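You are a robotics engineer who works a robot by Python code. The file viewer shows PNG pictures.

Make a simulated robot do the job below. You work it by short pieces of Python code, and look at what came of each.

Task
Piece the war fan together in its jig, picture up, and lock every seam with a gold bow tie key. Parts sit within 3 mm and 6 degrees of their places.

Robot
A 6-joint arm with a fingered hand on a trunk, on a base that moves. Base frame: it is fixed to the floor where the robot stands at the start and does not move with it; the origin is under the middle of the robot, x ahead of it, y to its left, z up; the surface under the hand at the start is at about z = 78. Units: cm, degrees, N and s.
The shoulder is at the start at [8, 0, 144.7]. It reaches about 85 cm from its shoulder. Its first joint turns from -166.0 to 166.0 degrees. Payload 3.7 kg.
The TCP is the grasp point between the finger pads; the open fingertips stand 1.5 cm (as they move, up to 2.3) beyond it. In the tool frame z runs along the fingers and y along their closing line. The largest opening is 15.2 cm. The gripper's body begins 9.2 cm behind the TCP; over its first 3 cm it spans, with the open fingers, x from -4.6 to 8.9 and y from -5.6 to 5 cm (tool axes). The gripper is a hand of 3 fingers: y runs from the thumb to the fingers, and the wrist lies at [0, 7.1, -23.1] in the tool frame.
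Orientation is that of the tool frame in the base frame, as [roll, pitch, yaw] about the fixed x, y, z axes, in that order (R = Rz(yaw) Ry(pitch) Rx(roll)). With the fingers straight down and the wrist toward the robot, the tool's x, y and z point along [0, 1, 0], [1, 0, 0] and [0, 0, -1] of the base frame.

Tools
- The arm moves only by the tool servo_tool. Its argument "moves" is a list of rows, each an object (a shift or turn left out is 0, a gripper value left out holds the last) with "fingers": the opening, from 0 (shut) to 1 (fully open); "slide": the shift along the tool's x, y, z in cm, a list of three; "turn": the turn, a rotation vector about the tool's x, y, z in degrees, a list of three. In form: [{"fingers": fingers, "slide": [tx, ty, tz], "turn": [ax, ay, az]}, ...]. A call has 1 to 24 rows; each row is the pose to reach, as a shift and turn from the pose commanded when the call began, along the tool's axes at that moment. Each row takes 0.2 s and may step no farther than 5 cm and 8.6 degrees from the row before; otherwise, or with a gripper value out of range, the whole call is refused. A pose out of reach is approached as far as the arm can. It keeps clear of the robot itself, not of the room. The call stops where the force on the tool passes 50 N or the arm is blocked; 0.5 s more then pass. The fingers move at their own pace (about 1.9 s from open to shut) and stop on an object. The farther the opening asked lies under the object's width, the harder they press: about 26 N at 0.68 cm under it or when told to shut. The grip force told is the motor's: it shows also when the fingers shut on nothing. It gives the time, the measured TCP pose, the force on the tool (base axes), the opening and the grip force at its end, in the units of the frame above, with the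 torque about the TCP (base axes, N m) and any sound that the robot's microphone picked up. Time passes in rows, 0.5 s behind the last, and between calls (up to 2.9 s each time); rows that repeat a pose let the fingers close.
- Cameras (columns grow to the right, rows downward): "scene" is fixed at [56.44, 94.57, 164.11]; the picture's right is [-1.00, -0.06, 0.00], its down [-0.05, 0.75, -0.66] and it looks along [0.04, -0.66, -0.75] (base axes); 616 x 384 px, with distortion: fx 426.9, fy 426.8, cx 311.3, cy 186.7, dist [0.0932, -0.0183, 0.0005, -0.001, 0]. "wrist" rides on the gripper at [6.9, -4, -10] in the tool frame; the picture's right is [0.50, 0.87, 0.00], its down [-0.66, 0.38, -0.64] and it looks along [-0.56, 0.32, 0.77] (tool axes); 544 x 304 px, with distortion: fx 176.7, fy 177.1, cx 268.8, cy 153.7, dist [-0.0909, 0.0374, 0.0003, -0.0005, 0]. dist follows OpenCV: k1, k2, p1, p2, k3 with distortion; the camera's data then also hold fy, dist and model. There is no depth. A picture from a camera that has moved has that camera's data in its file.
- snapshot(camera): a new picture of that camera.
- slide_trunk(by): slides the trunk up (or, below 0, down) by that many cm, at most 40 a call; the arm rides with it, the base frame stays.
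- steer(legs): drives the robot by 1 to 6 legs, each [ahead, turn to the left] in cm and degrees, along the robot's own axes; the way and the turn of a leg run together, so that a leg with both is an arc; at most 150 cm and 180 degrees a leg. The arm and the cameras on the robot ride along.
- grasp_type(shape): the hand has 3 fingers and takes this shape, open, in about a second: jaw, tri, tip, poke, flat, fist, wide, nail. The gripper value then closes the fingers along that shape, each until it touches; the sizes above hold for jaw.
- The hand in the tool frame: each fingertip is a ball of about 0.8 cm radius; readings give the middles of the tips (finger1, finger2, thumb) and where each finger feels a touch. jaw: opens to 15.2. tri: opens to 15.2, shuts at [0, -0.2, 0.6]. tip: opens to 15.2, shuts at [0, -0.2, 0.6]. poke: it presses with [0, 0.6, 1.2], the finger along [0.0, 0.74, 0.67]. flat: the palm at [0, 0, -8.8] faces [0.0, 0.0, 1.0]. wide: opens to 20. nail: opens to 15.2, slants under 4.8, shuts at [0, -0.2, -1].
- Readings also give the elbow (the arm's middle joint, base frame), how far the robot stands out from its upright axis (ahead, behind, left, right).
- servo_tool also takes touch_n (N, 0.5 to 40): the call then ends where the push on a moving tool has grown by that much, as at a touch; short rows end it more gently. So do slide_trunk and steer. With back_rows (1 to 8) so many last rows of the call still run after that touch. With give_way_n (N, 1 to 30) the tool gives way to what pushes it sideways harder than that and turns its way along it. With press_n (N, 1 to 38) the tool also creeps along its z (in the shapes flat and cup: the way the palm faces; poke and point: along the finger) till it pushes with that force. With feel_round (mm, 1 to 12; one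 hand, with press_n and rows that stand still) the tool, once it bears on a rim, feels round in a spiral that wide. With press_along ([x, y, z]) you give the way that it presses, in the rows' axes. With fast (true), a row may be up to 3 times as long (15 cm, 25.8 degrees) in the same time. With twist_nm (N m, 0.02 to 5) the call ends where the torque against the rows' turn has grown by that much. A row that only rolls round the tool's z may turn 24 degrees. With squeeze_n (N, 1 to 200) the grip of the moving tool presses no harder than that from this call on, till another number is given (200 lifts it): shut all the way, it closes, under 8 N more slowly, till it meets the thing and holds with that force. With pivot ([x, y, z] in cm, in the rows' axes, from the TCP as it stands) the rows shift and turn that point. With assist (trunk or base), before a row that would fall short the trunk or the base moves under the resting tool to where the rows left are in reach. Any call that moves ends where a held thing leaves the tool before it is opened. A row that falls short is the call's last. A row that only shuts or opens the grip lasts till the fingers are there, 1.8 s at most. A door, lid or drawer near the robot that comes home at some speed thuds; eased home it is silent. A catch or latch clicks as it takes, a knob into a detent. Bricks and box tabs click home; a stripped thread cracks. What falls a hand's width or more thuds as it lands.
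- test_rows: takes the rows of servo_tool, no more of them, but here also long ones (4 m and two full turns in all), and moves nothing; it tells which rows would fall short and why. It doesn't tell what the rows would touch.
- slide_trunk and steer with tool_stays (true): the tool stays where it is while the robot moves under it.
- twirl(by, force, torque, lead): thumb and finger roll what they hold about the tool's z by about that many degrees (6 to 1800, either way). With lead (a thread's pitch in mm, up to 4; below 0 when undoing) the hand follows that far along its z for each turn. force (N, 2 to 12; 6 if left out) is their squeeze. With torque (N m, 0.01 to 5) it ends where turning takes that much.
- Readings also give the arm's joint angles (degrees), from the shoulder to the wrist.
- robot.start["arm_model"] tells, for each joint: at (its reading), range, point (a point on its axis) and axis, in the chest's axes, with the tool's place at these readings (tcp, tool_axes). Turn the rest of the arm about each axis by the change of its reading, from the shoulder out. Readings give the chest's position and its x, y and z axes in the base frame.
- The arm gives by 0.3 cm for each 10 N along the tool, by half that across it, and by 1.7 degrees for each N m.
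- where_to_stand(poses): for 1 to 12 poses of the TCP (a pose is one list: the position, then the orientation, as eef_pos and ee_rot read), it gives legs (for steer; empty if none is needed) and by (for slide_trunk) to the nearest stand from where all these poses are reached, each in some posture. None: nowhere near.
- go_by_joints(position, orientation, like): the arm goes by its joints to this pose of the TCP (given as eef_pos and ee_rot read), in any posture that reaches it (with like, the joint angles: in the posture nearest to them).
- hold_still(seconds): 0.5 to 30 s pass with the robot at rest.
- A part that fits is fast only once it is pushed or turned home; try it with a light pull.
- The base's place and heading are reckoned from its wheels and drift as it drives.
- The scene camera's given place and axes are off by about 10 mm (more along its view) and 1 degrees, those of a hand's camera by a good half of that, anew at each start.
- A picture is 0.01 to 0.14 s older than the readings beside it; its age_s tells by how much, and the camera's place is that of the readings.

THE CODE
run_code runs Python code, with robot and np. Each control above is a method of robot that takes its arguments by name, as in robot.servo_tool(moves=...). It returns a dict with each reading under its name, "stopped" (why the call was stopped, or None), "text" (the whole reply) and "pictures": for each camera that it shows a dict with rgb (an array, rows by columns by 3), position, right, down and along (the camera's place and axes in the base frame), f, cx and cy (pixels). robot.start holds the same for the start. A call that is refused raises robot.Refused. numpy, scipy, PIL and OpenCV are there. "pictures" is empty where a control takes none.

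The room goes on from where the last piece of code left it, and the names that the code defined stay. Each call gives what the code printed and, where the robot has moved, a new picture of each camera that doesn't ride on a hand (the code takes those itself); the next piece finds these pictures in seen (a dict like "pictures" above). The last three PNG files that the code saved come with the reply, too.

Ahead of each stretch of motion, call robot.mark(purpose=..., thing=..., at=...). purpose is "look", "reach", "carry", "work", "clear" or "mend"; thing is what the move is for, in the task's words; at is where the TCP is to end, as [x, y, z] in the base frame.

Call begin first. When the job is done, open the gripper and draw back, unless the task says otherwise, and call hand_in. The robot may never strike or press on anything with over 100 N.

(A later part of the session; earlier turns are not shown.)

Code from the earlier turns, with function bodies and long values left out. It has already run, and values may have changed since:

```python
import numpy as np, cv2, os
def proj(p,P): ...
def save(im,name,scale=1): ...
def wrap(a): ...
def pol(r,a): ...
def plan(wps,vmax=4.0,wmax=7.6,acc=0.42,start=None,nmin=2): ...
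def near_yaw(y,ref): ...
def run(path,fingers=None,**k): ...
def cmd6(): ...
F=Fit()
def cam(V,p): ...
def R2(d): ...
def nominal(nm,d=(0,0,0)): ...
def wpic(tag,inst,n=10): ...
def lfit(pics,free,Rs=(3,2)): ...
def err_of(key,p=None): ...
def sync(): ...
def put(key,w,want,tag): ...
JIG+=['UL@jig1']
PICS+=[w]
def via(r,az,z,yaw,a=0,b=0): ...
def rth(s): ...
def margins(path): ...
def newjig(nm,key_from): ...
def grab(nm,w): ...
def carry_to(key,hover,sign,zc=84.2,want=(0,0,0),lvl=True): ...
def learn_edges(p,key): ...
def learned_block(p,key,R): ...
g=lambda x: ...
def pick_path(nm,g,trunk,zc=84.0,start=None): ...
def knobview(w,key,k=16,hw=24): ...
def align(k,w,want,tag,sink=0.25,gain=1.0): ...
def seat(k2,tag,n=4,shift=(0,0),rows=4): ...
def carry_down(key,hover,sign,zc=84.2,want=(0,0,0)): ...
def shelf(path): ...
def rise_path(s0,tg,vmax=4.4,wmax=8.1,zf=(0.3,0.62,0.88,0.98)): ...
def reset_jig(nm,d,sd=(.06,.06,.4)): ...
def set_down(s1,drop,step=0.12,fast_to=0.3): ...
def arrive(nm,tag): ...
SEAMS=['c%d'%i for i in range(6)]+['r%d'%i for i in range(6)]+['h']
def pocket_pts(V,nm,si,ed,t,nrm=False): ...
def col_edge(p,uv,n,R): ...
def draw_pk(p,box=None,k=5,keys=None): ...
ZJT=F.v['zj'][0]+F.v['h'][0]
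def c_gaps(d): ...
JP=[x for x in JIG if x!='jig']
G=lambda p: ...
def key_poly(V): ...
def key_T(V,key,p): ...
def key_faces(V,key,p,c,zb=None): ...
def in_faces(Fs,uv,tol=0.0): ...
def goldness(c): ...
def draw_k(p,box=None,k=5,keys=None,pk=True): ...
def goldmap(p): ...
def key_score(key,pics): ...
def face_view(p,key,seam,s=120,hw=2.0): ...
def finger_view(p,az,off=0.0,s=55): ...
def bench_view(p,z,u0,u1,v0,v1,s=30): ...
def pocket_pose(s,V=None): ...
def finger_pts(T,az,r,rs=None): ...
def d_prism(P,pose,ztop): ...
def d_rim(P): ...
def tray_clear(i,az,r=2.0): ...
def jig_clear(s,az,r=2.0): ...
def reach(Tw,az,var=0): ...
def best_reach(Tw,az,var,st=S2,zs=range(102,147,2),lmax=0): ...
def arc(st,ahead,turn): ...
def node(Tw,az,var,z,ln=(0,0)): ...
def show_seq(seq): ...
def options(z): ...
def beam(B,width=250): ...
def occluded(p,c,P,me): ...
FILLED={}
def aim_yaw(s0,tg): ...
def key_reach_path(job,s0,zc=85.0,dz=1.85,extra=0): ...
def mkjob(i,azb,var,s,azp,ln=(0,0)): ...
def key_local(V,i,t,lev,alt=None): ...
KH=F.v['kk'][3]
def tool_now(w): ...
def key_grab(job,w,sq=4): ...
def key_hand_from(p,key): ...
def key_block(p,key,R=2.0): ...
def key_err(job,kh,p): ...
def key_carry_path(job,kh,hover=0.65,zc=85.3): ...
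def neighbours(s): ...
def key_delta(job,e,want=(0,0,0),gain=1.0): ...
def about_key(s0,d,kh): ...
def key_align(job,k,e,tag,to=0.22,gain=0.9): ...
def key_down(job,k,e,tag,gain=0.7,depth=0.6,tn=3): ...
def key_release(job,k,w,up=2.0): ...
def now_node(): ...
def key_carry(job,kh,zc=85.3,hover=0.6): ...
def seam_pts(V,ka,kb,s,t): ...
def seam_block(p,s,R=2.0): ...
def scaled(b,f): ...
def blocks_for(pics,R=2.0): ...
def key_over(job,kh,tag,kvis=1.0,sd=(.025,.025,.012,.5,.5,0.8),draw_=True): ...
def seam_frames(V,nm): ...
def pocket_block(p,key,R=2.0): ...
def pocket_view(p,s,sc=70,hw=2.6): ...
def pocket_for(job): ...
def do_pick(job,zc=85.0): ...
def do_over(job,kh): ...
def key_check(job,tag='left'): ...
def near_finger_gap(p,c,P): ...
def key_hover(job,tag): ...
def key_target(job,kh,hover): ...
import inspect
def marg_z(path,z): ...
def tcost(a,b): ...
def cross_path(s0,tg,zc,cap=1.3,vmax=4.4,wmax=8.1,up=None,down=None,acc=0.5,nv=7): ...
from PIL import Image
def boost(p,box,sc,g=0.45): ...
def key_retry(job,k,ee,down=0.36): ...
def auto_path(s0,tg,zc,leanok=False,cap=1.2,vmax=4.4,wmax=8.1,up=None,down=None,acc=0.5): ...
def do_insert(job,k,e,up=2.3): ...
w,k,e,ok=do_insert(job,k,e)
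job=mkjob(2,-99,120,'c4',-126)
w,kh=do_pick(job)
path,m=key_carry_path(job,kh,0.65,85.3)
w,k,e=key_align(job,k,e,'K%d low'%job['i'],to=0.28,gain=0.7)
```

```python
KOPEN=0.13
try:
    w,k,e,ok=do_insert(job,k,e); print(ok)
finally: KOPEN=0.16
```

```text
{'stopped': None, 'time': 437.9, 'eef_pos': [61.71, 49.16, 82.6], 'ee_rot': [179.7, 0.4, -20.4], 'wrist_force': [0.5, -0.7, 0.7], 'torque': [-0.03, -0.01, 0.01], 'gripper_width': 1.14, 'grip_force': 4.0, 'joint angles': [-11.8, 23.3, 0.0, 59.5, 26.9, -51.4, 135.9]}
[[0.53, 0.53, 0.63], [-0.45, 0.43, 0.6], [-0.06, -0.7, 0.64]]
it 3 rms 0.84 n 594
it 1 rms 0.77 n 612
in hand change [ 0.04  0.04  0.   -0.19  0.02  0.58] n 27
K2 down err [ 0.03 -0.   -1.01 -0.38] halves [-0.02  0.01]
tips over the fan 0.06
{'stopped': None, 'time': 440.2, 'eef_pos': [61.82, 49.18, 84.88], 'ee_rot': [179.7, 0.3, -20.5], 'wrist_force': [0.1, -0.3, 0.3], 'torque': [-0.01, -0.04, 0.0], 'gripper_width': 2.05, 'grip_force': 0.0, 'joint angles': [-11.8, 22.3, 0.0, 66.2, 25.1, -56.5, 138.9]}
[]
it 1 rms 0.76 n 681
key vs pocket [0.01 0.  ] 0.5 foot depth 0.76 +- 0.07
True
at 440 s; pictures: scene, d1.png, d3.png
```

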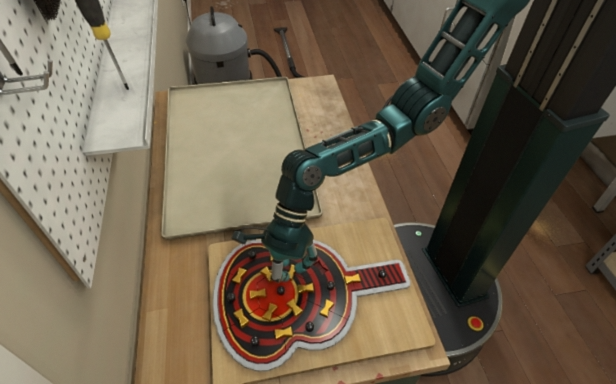

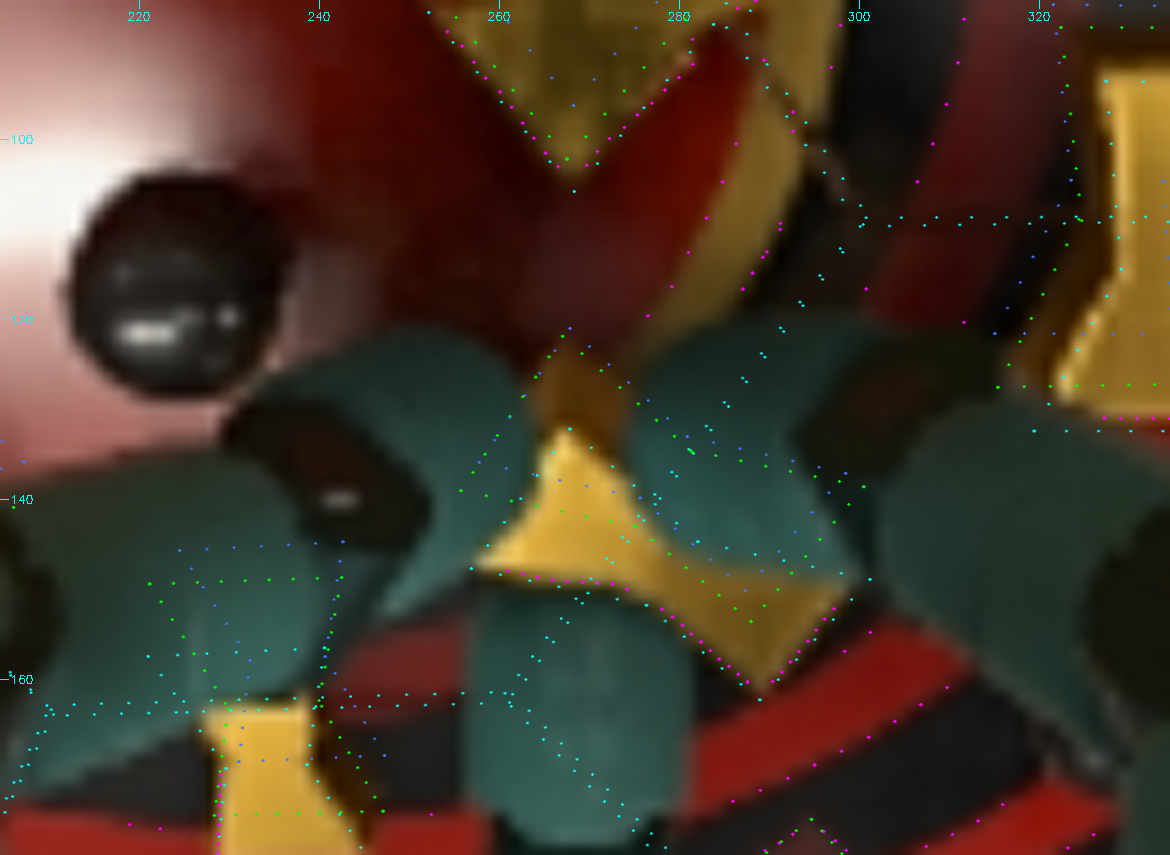

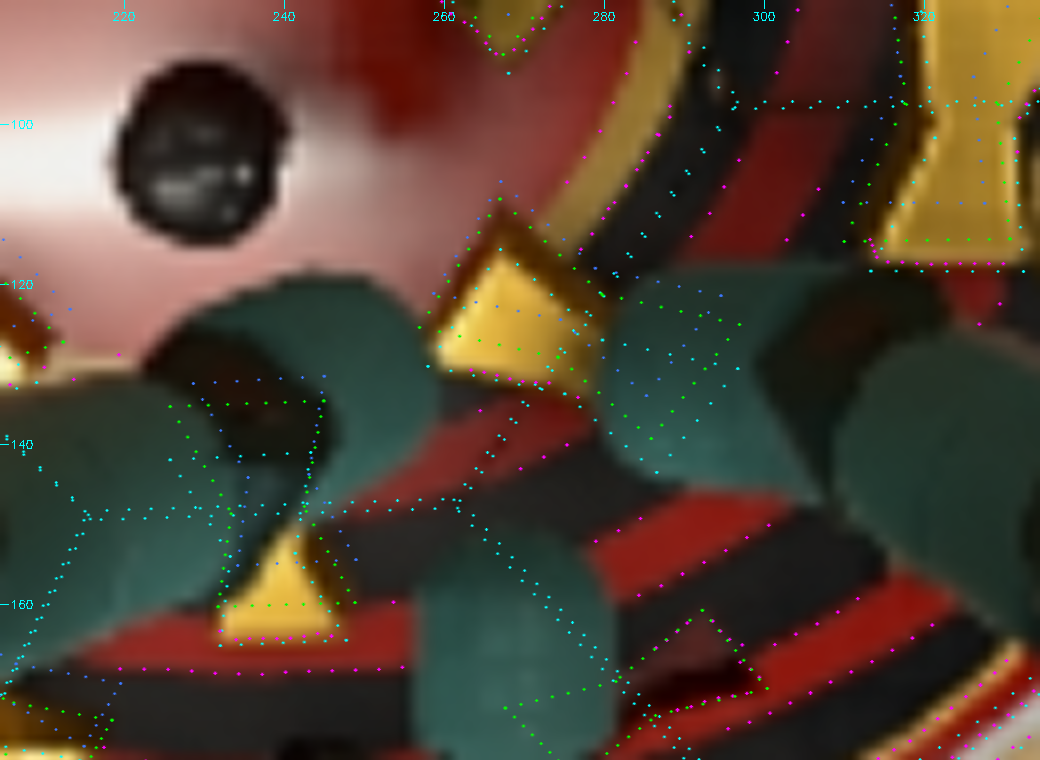

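```python
job=mkjob(3,-179,-120,'r3',119); print(jig_clear('r3',job['azp']), pocket_pose('r3'), tray_clear(3,job['az']))
w,kh=do_pick(job)
path,m=key_carry_path(job,kh,0.7,85.3); print(m,shelf(path).min()); mm,q=margins(path); print(np.c_[path,mm,q[:,[0,1,3,4,5,6]]].round(1))
```

```text
(np.float64(0.6199537839685428), {}) (array([ 57.39340838,  45.44868244, 133.38444478]), array([0.10537582, 0.04760551])) (np.float64(2.3286018273415063), {2: np.float64(-0.7)})
shape [0. 0. 0. 0. 0. 0. 0. 0. 0.] worst margin 0.66
n 10 reach margin 3.5 j6 min -113.0 j7 132..43 (max abs 132) elbow z 112.1 j2max 27 j4 53..67
{'stopped': None, 'time': 442.6, 'eef_pos': [63.93, 19.67, 82.54], 'ee_rot': [-179.9, 0.1, 46.1], 'wrist_force': [-0.1, -0.5, 0.5], 'torque': [0.0, 0.01, 0.0], 'gripper_width': 2.51, 'grip_force': 0.1, 'joint angles': [28.0, 26.9, 0.0, 53.6, 26.4, -110.9, 43.3]}
it 2 rms 0.49 n 36
K3@tray [64.81 18.61 14.5 ] +- [0.06 0.06 0.52]
w149 [ 0.03  0.01 -0.   -0.    0.01  0.02] +- [0.06 0.07 0.07 0.1  0.1  0.15]
shift [ 0.1  -0.03 -2.1  -0.48  0.    0.  ]
n 6 reach margin 2.2 j6 min -110.2 j7 43..40 (max abs 43) elbow z 113.6 j2max 29 j4 45..53
{'stopped': None, 'time': 444.2, 'eef_pos': [64.02, 19.69, 80.53], 'ee_rot': [-179.9, 0.3, 45.6], 'wrist_force': [-0.2, 0.0, 0.1], 'torque': [0.03, 0.0, 0.01], 'gripper_width': 2.51, 'grip_force': 0.1, 'joint angles': [28.1, 29.2, 0.0, 44.5, 25.6, -104.8, 40.7]}
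{'stopped': None, 'time': 445.5, 'eef_pos': [64.03, 19.7, 80.53], 'ee_rot': [-179.9, 0.3, 45.6], 'wrist_force': [0.2, 0.3, 0.1], 'torque': [-0.01, 0.03, 0.01], 'gripper_width': 1.14, 'grip_force': 4.1, 'joint angles': [28.1, 29.2, 0.0, 44.5, 25.6, -104.8, 40.7]}
[[1.19, 0.71, 0.6], [-1.25, 0.71, 0.63], [0.04, -1.35, 0.54]] [[0.55, 0.34, 0.56], [-0.68, 0.13, 0.62], [-0.22, -0.85, 0.57]]
it 2 rms 0.74 n 29
K3@tray2 [64.88 18.61 14.93] +- [0.07 0.07 0.55]
w150 [ 0.01  0.01 -0.   -0.01  0.01  0.02] +- [0.06 0.06 0.04 0.1  0.1  0.1 ]
in hand [ -0.73  -0.42   0.3   -0.07   0.37 -29.53]
shape [ 0.2  0.1  0.1  0.  -0.  -0.  -0.  -0.   0. ] worst margin 0.90
n 11 reach margin 3.7 j6 min -112.3 j7 43..135 (max abs 136) elbow z 109.4 j2max 27 j4 54..84
0.9010698174376491 17.7802573756299
[[  64.1   19.7   80.8   45.9    0.     0.     2.4   28.2   28.6   46.    25.7 -105.6   40.6]
 [  64.1   19.7   81.4   45.9    0.     0.     2.6   28.2   28.    48.7   26.  -107.3   41.5]
 [  64.1   19.7   82.8   45.9    0.     0.     1.3   28.2   26.7   54.    26.6 -111.    43.5]
 [  64.2   21.6   84.4   41.5    0.    -0.     0.9   26.1   25.    60.6   30.5 -112.3   52. ]
 [  64.1   24.8   85.1   34.2    0.    -0.1    2.1   22.6   23.2   65.1   35.  -108.6   63.3]
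 [  63.7   28.    85.3   26.8    0.    -0.1    3.8   18.7   20.9   69.2   38.1 -103.5   73.8]
 [  63.    31.2   85.3   19.5    0.    -0.2    5.9   14.5   18.8   72.6   39.7  -97.2   83.8]
 [  62.    34.4   85.3   12.2    0.    -0.2    8.2    9.8   16.5   76.    40.   -90.5   93.8]
 [  60.7   37.5   85.3    4.9    0.    -0.2    9.5    4.8   14.4   79.1   38.8  -83.3  104. ]
 [  59.2   40.5   84.9   -2.5    0.1   -0.3   10.    -0.8   12.5   81.    36.1  -75.5  114.4]
 [  57.4   43.4   84.7   -9.8    0.1   -0.3   10.6   -6.9   10.9   82.8   31.6  -68.2  126.2]
 [  56.    45.4   84.7  -15.1    0.1   -0.4   11.   -11.5    9.9   84.2   27.   -63.7  135.8]
 [  55.9   45.5   83.5  -15.4    0.1   -0.4   10.1  -11.9   10.    81.4   27.3  -61.   135.2]]
at 446 s; pictures: scene, d1.png, d2.png
```

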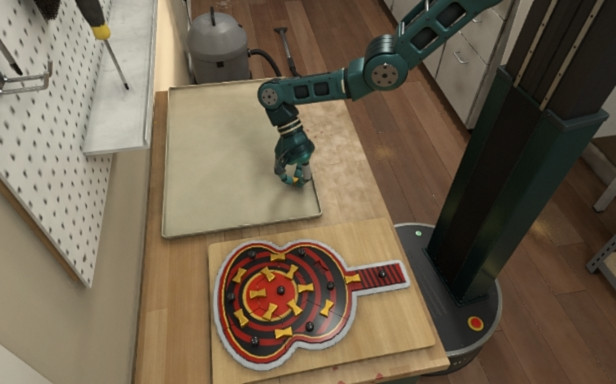

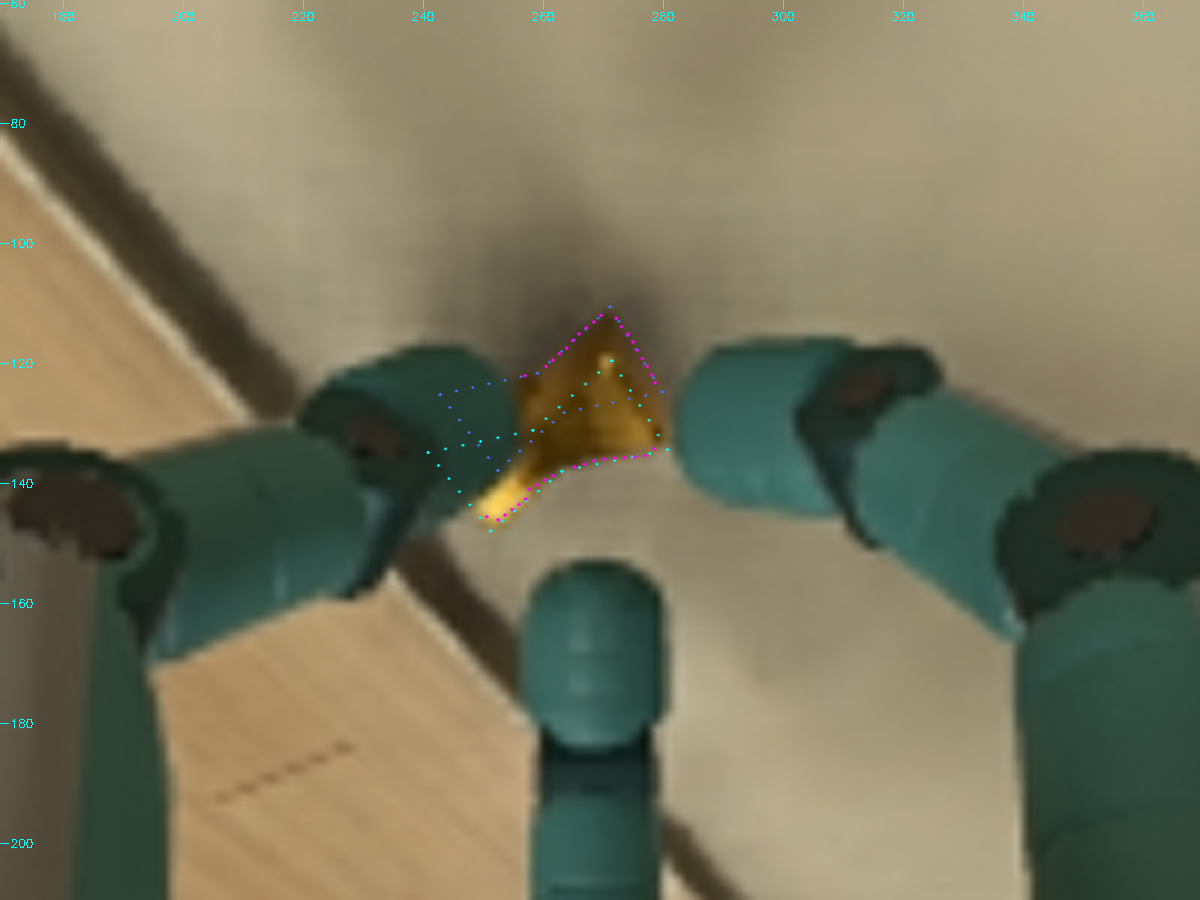

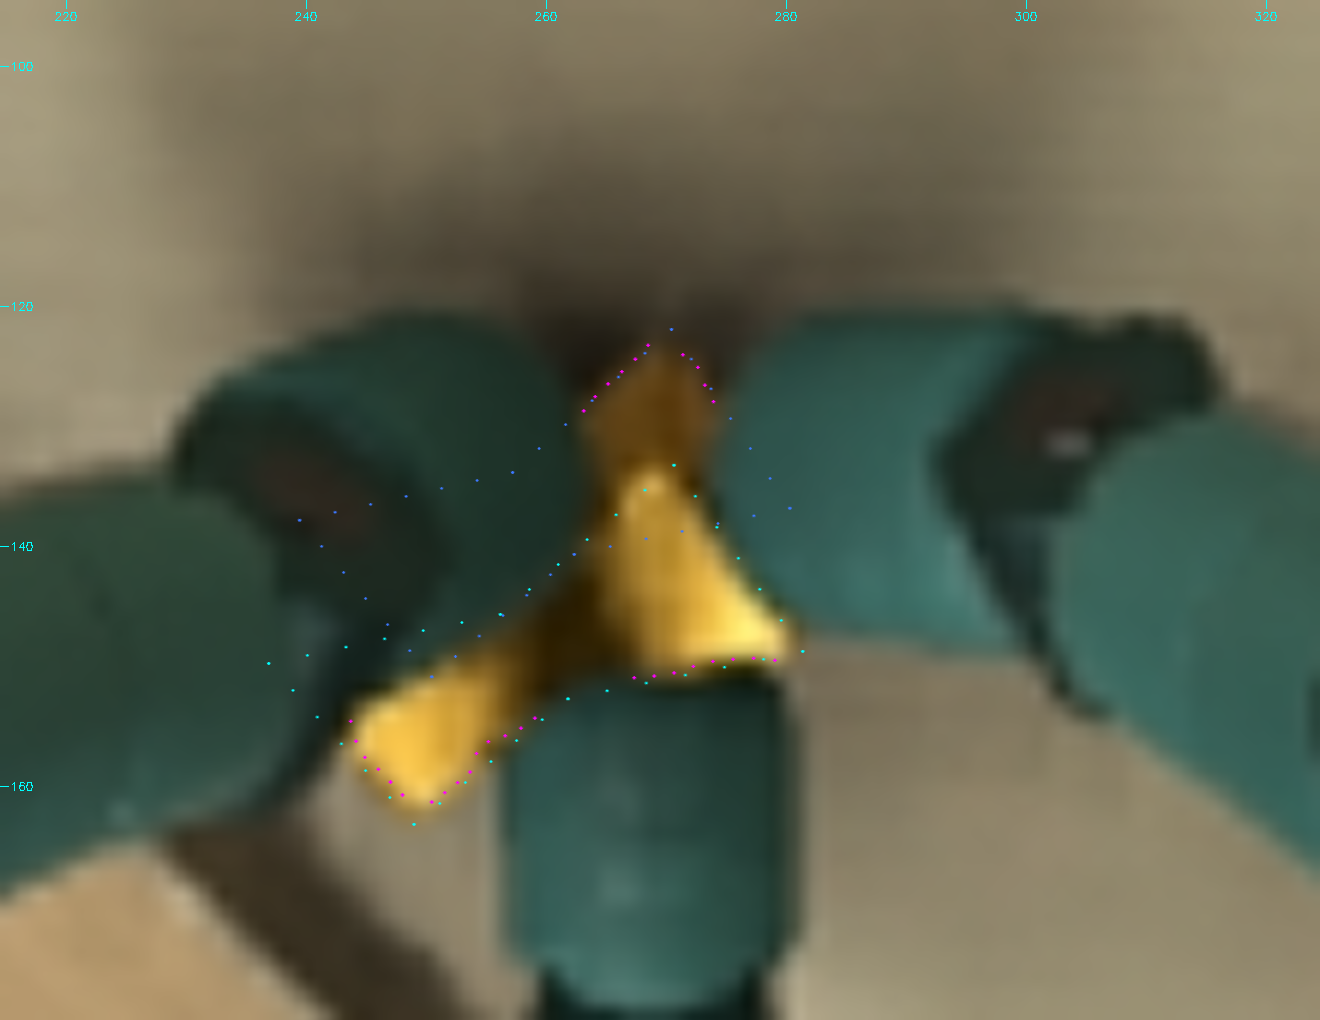

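```python
w,k,e=key_carry(job,kh,hover=0.7)
nb=neighbours('r3'); print(nb)
for x in nb: F.m[x]=F.v[x].copy(); F.sd[x]=np.array([.04,.04,.3])
recent=[p for p in PICS if p['tag'] in ('view r4','K4 left','K2 left','K2 over','K5 left','K5 over','K4 over','K1 left')]
lfit(recent+[w],nb,Rs=(2.2,1.6)); e=key_err(job,k,w); print(e.round(2),pocket_pose('r3'))
save(draw_k(w,(205,335,85,180),9),'d1.png')
```

```text
shape [ 0.2  0.1  0.1  0.  -0.  -0.  -0.  -0.   0. ] worst margin 0.90
n 11 reach margin 3.7 j6 min -112.3 j7 43..135 (max abs 136) elbow z 109.4 j2max 27 j4 54..84
{'stopped': None, 'time': 448.6, 'eef_pos': [55.89, 45.47, 83.3], 'ee_rot': [179.8, 0.3, -15.6], 'wrist_force': [-0.2, -0.6, 0.0], 'torque': [0.01, 0.01, 0.0], 'gripper_width': 1.16, 'grip_force': 3.9, 'joint angles': [-11.9, 10.2, 0.0, 81.1, 27.1, -61.0, 135.3]}
it 3 rms 0.81 n 543
it 2 rms 0.69 n 560
in hand change [-0.    0.01 -0.01  0.09  0.02  0.24] n 35
K3 over err [ 0.01 -0.07  0.42  0.52] halves [0.11 0.04]
['B@jig133', 'LR@jig156']
it 2 rms 0.74 n 6173
[ 0.04 -0.08  0.45  0.52] (array([ 57.40756348,  45.40537149, 133.65696133]), array([0.01323334, 0.01339307]))
at 449 s; pictures: scene, d1.png
```

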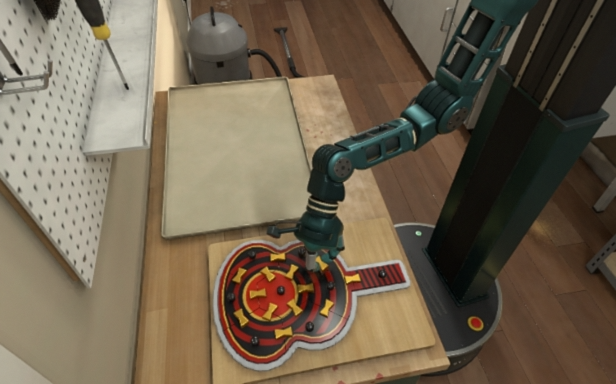

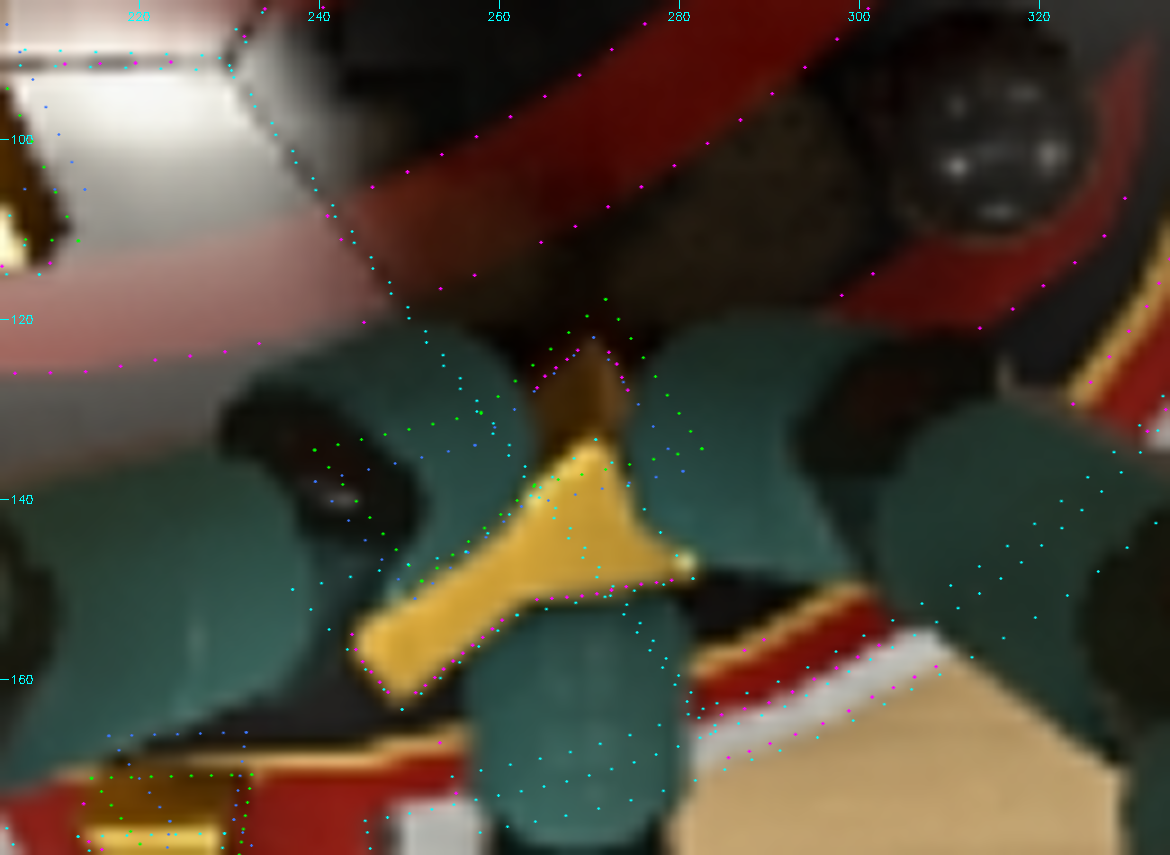

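```python
nb0=neighbours
neighbours=lambda s:[]
w,k,e=key_align(job,k,e,'K%d low'%job['i'],to=0.28,gain=0.7)
```

```text
{'stopped': None, 'time': 449.6, 'eef_pos': [55.88, 45.47, 83.17], 'ee_rot': [179.9, 0.4, -15.9], 'wrist_force': [-0.1, 0.6, 0.2], 'torque': [0.02, 0.0, -0.01], 'gripper_width': 1.19, 'grip_force': 4.3, 'joint angles': [-11.9, 10.3, 0.0, 80.6, 27.0, -60.4, 135.5]}
Traceback (most recent call last):
  File "code151", line 4, in key_over
    lfit([w],[k],Rs=(3.5,))
    ~~~~^^^^^^^^^^^^^^^^^^^
  File "code46", line 9, in lfit
    for R in Rs: F.solve(blocks_for(pics,R),free+[p['id'] for p in pics if p['id'][0]=='w'],iters=4,verbose=(R==Rs[-1]))
                         ~~~~~~~~~~^^^^^^^^
  File "code148", line 34, in blocks_for
    if ww and 'jig' in p.get('inst',[]): B+=[seam_block(p,s,min(Rr,2.5)) for s in SEAMS]
                                             ~~~~~~~~~~^^^^^^^^^^^^^^^^^
  File "code148", line 9, in seam_block
    P=seam_pts(V,*nb,s,t); T=P[-1]-P[0]; T=np.tile(T/np.linalg.norm(T),(len(t),1)); N=np.c_[lnrm(T[:,:2]),0*t]; uv,n=img_n(c,P,T,N)
TypeError: seam_pts() missing 2 required positional arguments: 's' and 't'
at 450 s; pictures: scene
```

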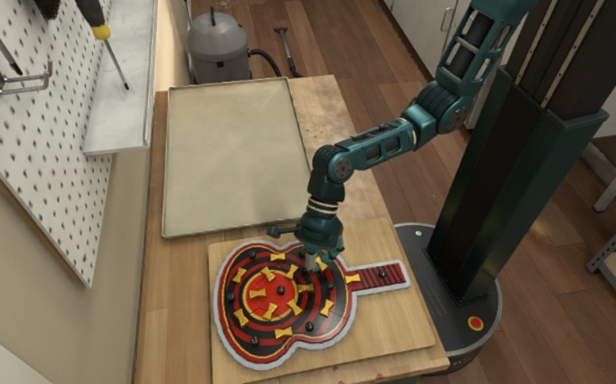

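```python
neighbours=nb0; PICS.pop()
w,k,e=key_over(job,kh,'K3 low')
```

```text
it 3 rms 0.78 n 540
it 2 rms 0.7 n 552
in hand change [-0.    0.01 -0.01  0.11  0.05  0.29] n 35
K3 low err [ 0.03 -0.12  0.01  0.36] halves [0.03 0.02]
at 450 s; pictures: d1.png
```

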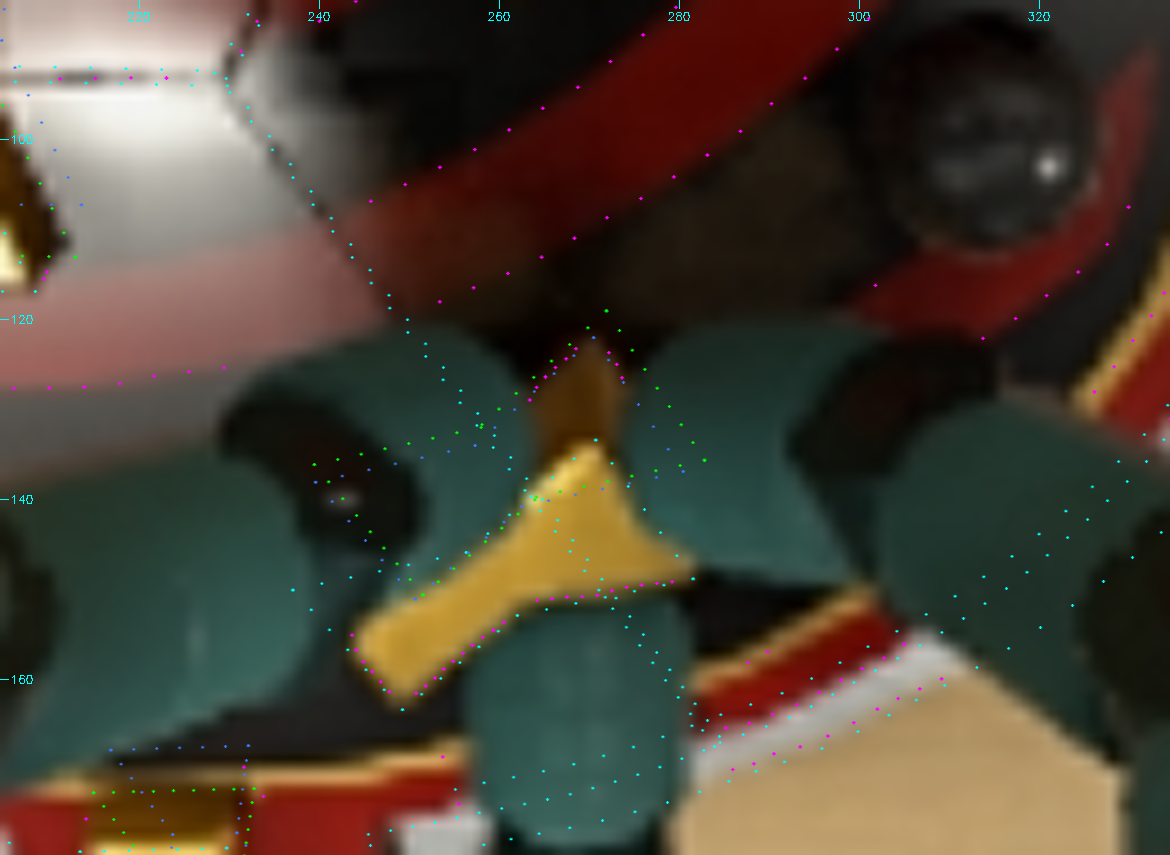

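```python
w,k,e,ok=do_insert(job,k,e); print(ok)
```

```text
{'stopped': None, 'time': 451.3, 'eef_pos': [55.95, 45.41, 82.67], 'ee_rot': [179.9, 0.4, -15.9], 'wrist_force': [0.1, -0.4, -0.3], 'torque': [0.01, -0.01, 0.01], 'gripper_width': 1.28, 'grip_force': 4.3, 'joint angles': [-11.8, 10.2, 0.0, 79.2, 27.5, -59.2, 134.7]}
[[0.7, 0.45, 0.52], [-0.68, 0.14, 0.64], [-0.2, -0.67, 0.62]]
it 3 rms 0.78 n 518
it 1 rms 0.73 n 538
in hand change [-0.01  0.03 -0.   -0.24  0.06 -0.51] n 27
K3 down err [-0.02  0.01 -0.92 -0.3 ] halves [0.04 0.04]
tips over the fan 0.06
{'stopped': None, 'time': 453.6, 'eef_pos': [55.9, 45.36, 84.85], 'ee_rot': [179.9, 0.4, -15.9], 'wrist_force': [0.0, -0.9, -1.1], 'torque': [-0.01, 0.0, 0.0], 'gripper_width': 2.47, 'grip_force': 0.0, 'joint angles': [-11.7, 9.8, 0.0, 84.8, 26.3, -63.8, 137.3]}
[]
it 2 rms 0.67 n 529
key vs pocket [-0.01  0.01] 0.1 foot depth 0.79 +- 0.07
True
at 454 s; pictures: scene, d1.png, d3.png
```

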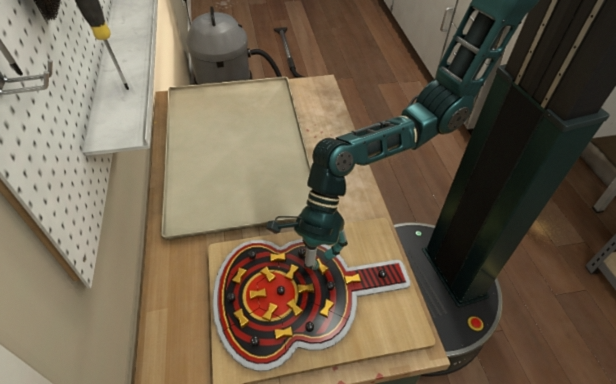

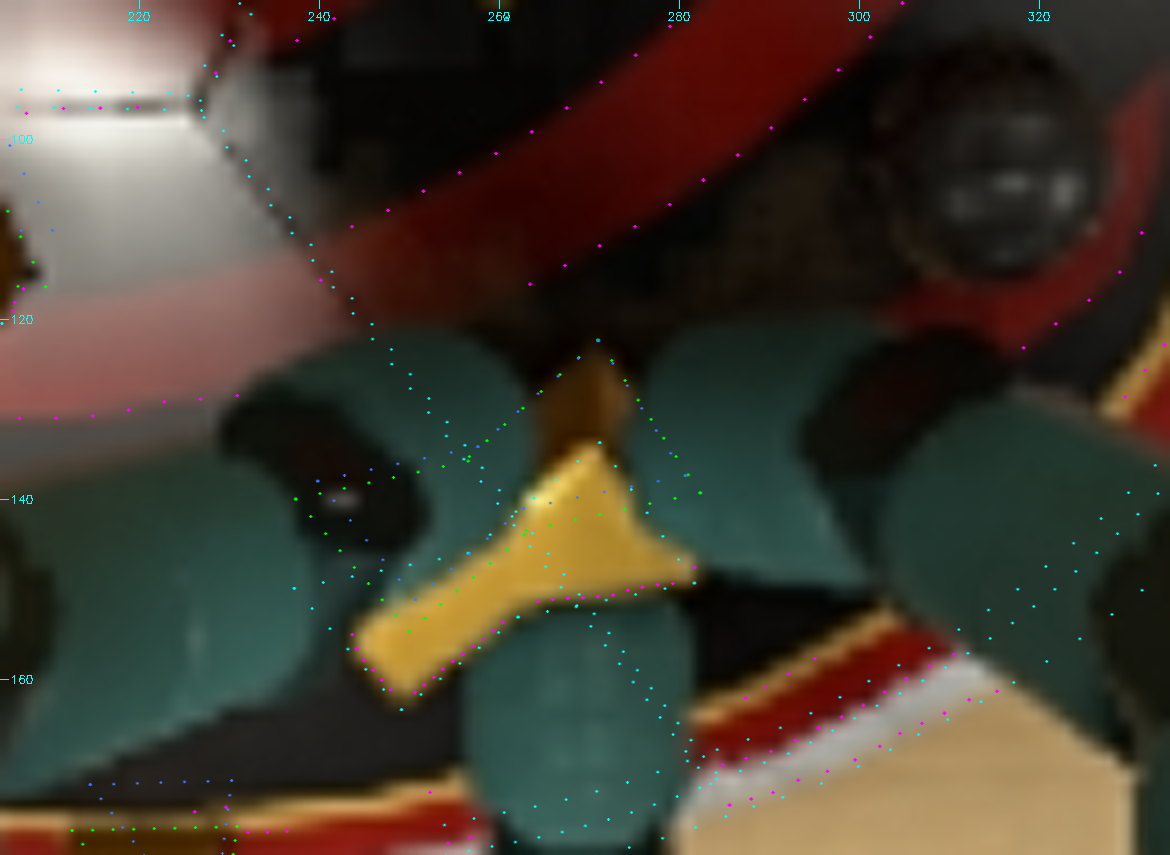

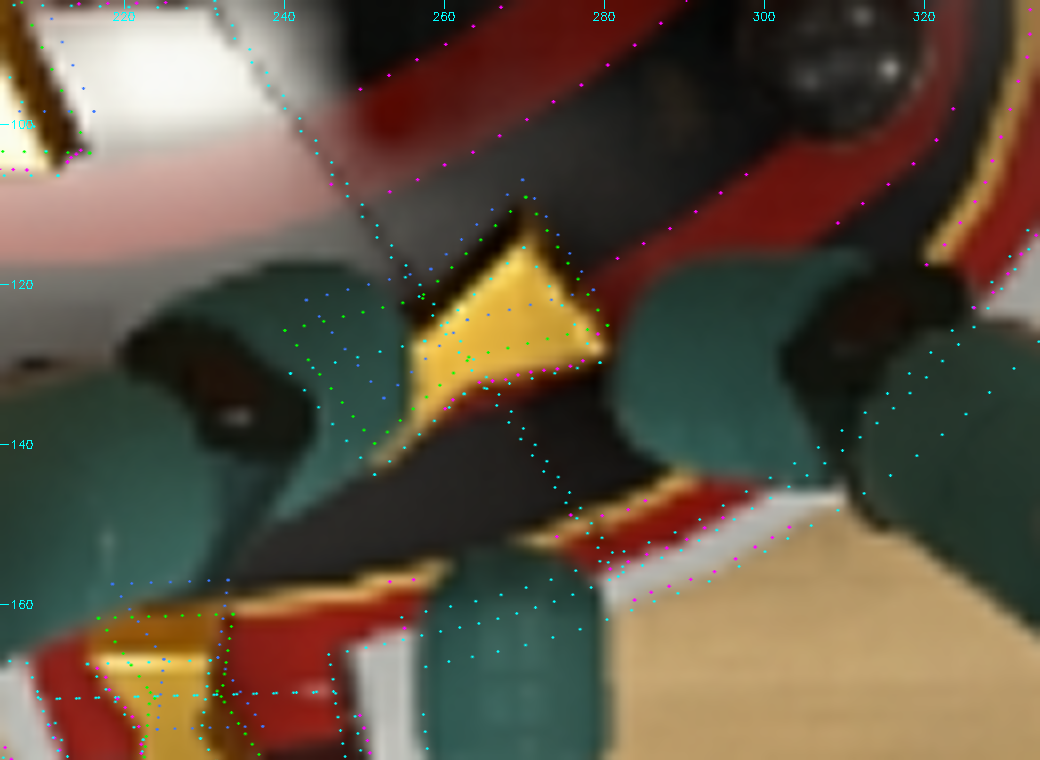

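```python
KJ=list(FILLED.values()); print(FILLED, sorted(FILLED)==sorted(SEAMS))
print([(p['id'],p['tag']) for p in PICS[-60:] if p['tag'].endswith('left') or 'view' in p['tag']])
use=[p for p in PICS[-70:] if (p['tag'].endswith('left') or 'view' in p['tag'] or p['tag'].endswith('over')) and p['tag'][0] in 'Kvh' and 'filled' in p]
for x in KJ: F.m[x]=F.v[x].copy(); F.m[x][3]=ZJT-0.6+KH; F.sd[x]=np.array([.1,.1,2,.5])
for x in JP: F.m[x]=F.v[x].copy(); F.sd[x]=np.array([.05,.05,.3])
print(len(use)); lfit(use,KJ+list(JP),Rs=(2.5,1.8,1.6))
for s,x in FILLED.items():
    q,mm=pocket_pose(s); v=F.v[x]; print(s,x,'off',((v[:2]-q[:2])@R2(q[2])).round(2),'yaw %.1f'%((v[2]-q[2]+90)%180-90),'depth %.2f +- %.2f'%(ZJT-(v[3]-KH),F.err[x][3]),'halves',mm.round(2))
print('h',F.v['h'],'kk',F.v['kk'],{k_:v for k_,v in F.v.items() if k_ in('pk','ztop','pd','zj')})
```

```text
{'c5': 'K12@jig', 'r5': 'K11@jig', 'c2': 'K10@jig', 'c1': 'K6@jig', 'r2': 'K0@jig', 'c3': 'K5@jig', 'r0': 'K7@jig', 'c0': 'K9@jig', 'r1': 'K8@jig', 'r4': 'K4@jig', 'h': 'K1@jig', 'c4': 'K2@jig', 'r3': 'K3@jig'} True
[('w69', 'C left'), ('w76', 'K12 left'), ('w83', 'K11 left'), ('w89', 'K10 left'), ('w95', 'K6 left'), ('w103', 'K0 left'), ('w109', 'K5 left'), ('w115', 'K7 left'), ('w121', 'K9 left'), ('w128', 'K8 left'), ('w129', 'high view'), ('w135', 'K4 left'), ('w136', 'view r4'), ('w142', 'K1 left'), ('w148', 'K2 left'), ('w155', 'K3 left')]
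28
it 3 rms 0.64 n 20844
c5 K12@jig off [-0.02 -0.01] yaw 0.5 depth 0.69 +- 0.00 halves [0.08 0.03]
r5 K11@jig off [-0.02  0.03] yaw -0.0 depth 0.68 +- 0.01 halves [-0.03  0.01]
c2 K10@jig off [-0.03 -0.  ] yaw -0.2 depth 0.71 +- 0.01 halves [-0.06 -0.04]
c1 K6@jig off [0.04 0.02] yaw -0.8 depth 0.72 +- 0.01 halves [ 0.07 -0.07]
r2 K0@jig off [-0.01  0.06] yaw -1.3 depth 0.72 +- 0.01 halves [ 0.02 -0.03]
c3 K5@jig off [-0.03  0.03] yaw -0.0 depth 0.69 +- 0.01 halves [0.04 0.03]
r0 K7@jig off [-0.15  0.01] yaw -4.0 depth 0.59 +- 0.02 halves [ 0.05 -0.14]
c0 K9@jig off [ 0.05 -0.01] yaw -0.7 depth 0.74 +- 0.01 halves [ 0.01 -0.1 ]
r1 K8@jig off [ 0.01 -0.  ] yaw 2.0 depth 0.69 +- 0.02 halves [0.03 0.03]
r4 K4@jig off [ 0.09 -0.01] yaw -0.5 depth 0.68 +- 0.01 halves [0.05 0.02]
h K1@jig off [0.06 0.09] yaw -1.0 depth 0.69 +- 0.02 halves [-0.13 -0.04]
c4 K2@jig off [-0.01 -0.06] yaw -0.3 depth 0.82 +- 0.04 halves [ 0.02 -0.01]
r3 K3@jig off [-0.02  0.02] yaw 0.5 depth 0.74 +- 0.16 halves [0.01 0.01]
h [1.06193682] kk [0.42123967 0.86027236 1.56852808 1.65055161] {'ztop': array([79.59571795]), 'zj': array([79.78131189]), 'pk': array([0.50584265, 0.97227808, 1.66776817])}
at 454 s; pictures: none, as the robot has not moved
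```

```python
PD={p['id']:p for p in PICS}
def key_tiles(x,ids,half=22,sc=9):
    T=[]
    for i in ids:
        p=PD[i]; c=cam(F.v,p); Fs=key_faces(F.v,x,p,c); u,v=Fs[0].mean(0); H,W=p['rgb'].shape[:2]
        x0=int(np.clip(u-half,0,W-2*half)); y0=int(np.clip(v-half,0,H-2*half))
        im=draw_k(p,(x0,x0+2*half,y0,y0+2*half),sc,keys=[x]+neighbours([s for s in FILLED if FILLED[s]==x][0])); T.append(np.array(im))
    while len(T)%3: T.append(T[0]*0)
    return np.vstack([np.hstack(T[j:j+3]) for j in range(0,len(T),3)])
fit7=F.v['K7@jig'].copy()
q,_=pocket_pose('r0'); v=F.v['K7@jig'].copy(); v[:2]=q[:2]; v[2]=near_yaw(q[2],v[2]) if abs(wrap(q[2]-v[2]))<90 else near_yaw(q[2]+180,v[2]); v[2]-=3; v[3]=ZJT-0.7+KH; F.v['K7@jig']=v
Image.fromarray(key_tiles('K7@jig',['w115','w120','w121','w124','w128','w129']).astype(np.uint8)).save('d1.png')
```

```text
at 454 s; pictures: d1.png
```

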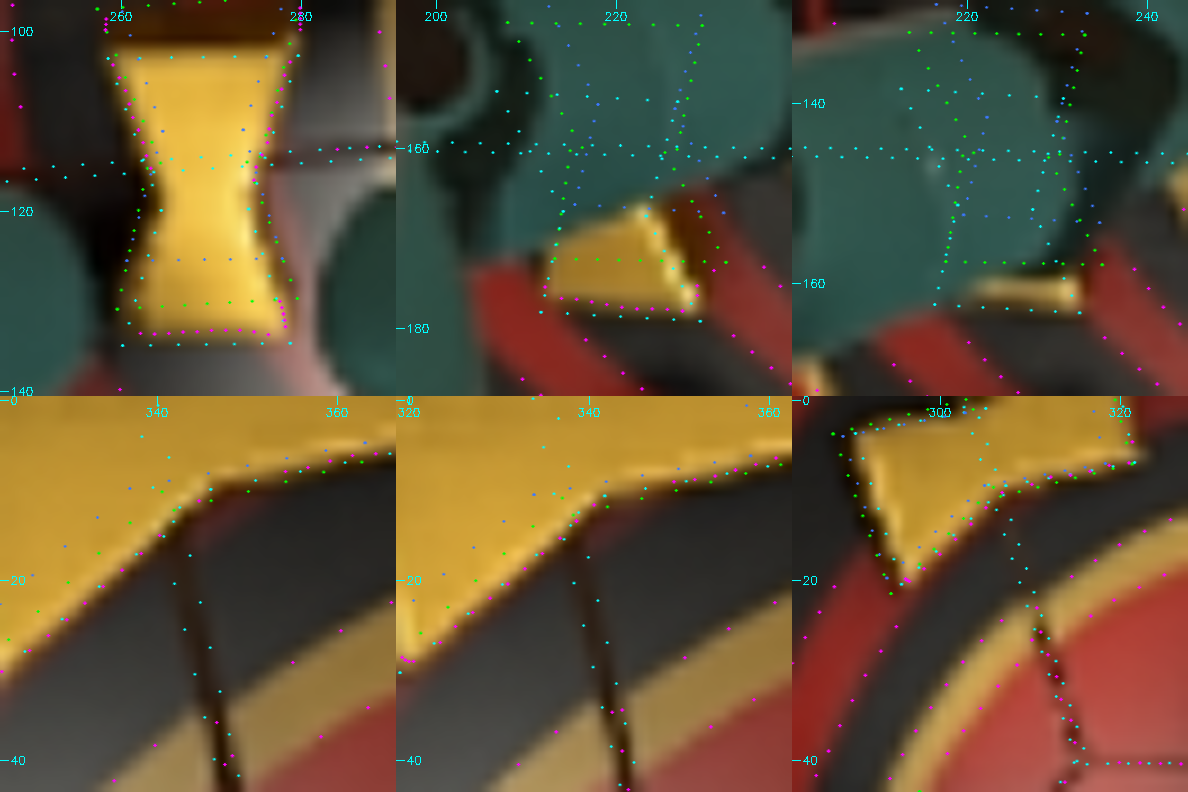

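```python
F.m['K7@jig']=F.v['K7@jig'].copy(); F.sd['K7@jig']=np.array([.05,.05,2,.5])
lfit([PD[i] for i in ('w115','w119','w120','w129')],['K7@jig'],Rs=(2.5,1.8,1.6))
Vn=dict(F.v)
for x in JP: Vn[x]=np.r_[nominal(x.split('@')[0])[:3]]
for x in JP: print(x,err_of(x))
for s,x in FILLED.items():
    q,mm=pocket_pose(s,Vn); v=F.v[x]; print(s,x,'off',((v[:2]-q[:2])@R2(q[2])).round(2),'yaw %.1f'%((v[2]-q[2]+90)%180-90),'depth %.2f'%(ZJT-(v[3]-KH)))
# depth of an empty pocket from its floor's seam line in the picture over r4
p=PD['w136']; c=cam(F.v,p); q,_=pocket_pose('c4'); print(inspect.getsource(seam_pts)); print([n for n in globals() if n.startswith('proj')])
```

```text
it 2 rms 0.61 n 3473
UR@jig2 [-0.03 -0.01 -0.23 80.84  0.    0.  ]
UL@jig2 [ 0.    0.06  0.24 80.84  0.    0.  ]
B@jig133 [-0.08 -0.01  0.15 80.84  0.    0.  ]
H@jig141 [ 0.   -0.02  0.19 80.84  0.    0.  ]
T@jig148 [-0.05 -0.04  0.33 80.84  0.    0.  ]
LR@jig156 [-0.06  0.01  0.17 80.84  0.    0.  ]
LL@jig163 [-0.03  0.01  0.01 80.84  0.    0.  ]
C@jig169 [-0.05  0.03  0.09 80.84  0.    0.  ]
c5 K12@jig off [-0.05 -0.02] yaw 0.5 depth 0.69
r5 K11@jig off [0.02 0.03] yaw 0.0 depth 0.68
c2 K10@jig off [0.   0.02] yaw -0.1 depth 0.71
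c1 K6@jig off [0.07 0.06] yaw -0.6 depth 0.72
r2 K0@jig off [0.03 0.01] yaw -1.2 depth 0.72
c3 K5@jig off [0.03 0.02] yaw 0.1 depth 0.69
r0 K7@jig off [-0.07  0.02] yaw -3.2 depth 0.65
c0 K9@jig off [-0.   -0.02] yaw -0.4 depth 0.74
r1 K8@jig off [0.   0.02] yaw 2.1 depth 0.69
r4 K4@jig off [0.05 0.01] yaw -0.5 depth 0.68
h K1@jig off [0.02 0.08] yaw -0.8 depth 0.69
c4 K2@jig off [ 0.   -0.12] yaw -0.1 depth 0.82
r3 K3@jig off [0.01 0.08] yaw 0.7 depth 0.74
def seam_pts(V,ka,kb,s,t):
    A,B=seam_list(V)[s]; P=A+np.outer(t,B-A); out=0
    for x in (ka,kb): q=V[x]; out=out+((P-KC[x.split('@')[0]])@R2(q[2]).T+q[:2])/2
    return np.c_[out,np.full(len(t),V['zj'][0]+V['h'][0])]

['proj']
at 454 s; pictures: none, as the robot has not moved
```

```python
from scipy.ndimage import map_coordinates
def floor_depth(p,s):
    c=cam(F.v,p); q,_=pocket_pose(s); lat=pol(1,q[2]+90); g=p['rgb'].mean(2); ds=np.arange(0.3,1.15,0.02); val=[]
    for d in ds:
        P=np.array([np.r_[q[:2]+lat*t,ZJT-d] for t in np.linspace(-0.2,0.2,9)]); uv=proj(c,P); uv=uv[0] if isinstance(uv,tuple) else uv
        val.append(map_coordinates(g,[uv[:,1],uv[:,0]],order=3).mean())
    val=np.array(val); j=val.argmin(); return round(ds[j],2),round(val[j],1),round(np.median(val),1)
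for i in ('w132','w133','w134','w135','w136'): print(i,floor_depth(PD[i],'c4'))
for i in ('w106','w107','w108','w109'): print(i,PD[i]['tag'],floor_depth(PD[i],'c4'))
```

```text
w132 (np.float64(0.82), np.float32(31.4), np.float32(50.5))
w133 (np.float64(0.72), np.float32(25.8), np.float32(50.3))
w134 (np.float64(0.9), np.float32(52.3), np.float32(57.8))
w135 (np.float64(0.72), np.float32(43.5), np.float32(56.1))
w136 (np.float64(0.72), np.float32(49.0), np.float32(55.2))
w106 K5 over (np.float64(1.14), np.float32(43.2), np.float32(49.0))
w107 K5 low (np.float64(1.14), np.float32(54.1), np.float32(56.6))
w108 K5 down (np.float64(0.7), np.float32(78.3), np.float32(83.2))
w109 K5 left (np.float64(0.3), np.float32(74.8), np.float32(83.2))
at 454 s; pictures: none, as the robot has not moved
```

```python
sync(); s0=cmd6(); r_,a_=rth(s0); tg=via(r_-5,a_-8,99.0,s0[3]-8,0,0)
path=plan([s0+np.r_[0,0,4,0,0,0],tg],vmax=3.2,wmax=8,start=s0,acc=0.5); mm,q=margins(path); print(path.round(1),mm.round(1),shelf(path).min()); assert mm.min()>1
robot.mark(purpose='clear',thing='war fan',at=[float(x) for x in tg[:3]])
r=run(path,fingers=[KOPEN]+[1.0]*(len(path)-1)); print([l for l in r['text'].split('\n') if 'sound' in l or 'hear' in l])
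wv=wpic('final view',JIG); wv['filled']=list(FILLED); F.sd[wv['id']]=np.array([.15,.15,.15,.1,.1,.15]); PICS.append(wv)
Image.fromarray(np.clip(wv['rgb'],0,255).astype(np.uint8)).resize((1088,608),Image.BICUBIC).save('d1.png')
sc=np.mean([robot.snapshot(camera='scene')['pictures']['scene']['rgb'].astype(float) for _ in range(6)],0)
Image.fromarray(sc[225:380,200:425].astype(np.uint8)).resize((225*5,155*5),Image.BICUBIC).save('d2.png')
```

```text
[[ 56.   45.3  86.1 -15.8   0.1  -0.4]
 [ 56.   45.3  88.6 -15.8   0.1  -0.4]
 [ 55.9  44.8  91.7 -16.4   0.1  -0.3]
 [ 55.8  43.2  94.4 -18.1   0.1  -0.3]
 [ 55.7  41.   96.7 -20.5   0.   -0.2]
 [ 55.5  39.   98.3 -22.6   0.   -0.1]
 [ 55.4  38.   99.  -23.8   0.    0. ]] [11.2 10.5  9.5  8.6  7.9  7.5  7.1] 15.808864742335139
{'stopped': None, 'time': 455.5, 'eef_pos': [55.45, 38.19, 99.09], 'ee_rot': [180.0, -0.3, -24.2], 'wrist_force': [0.2, -0.3, -1.0], 'torque': [-0.01, -0.02, 0.02], 'gripper_width': 14.88, 'grip_force': 0.0, 'joint angles': [-3.2, 7.1, 0.0, 120.5, 23.2, -93.8, 150.5]}
[]
at 455 s; pictures: scene, d1.png, d2.png
```

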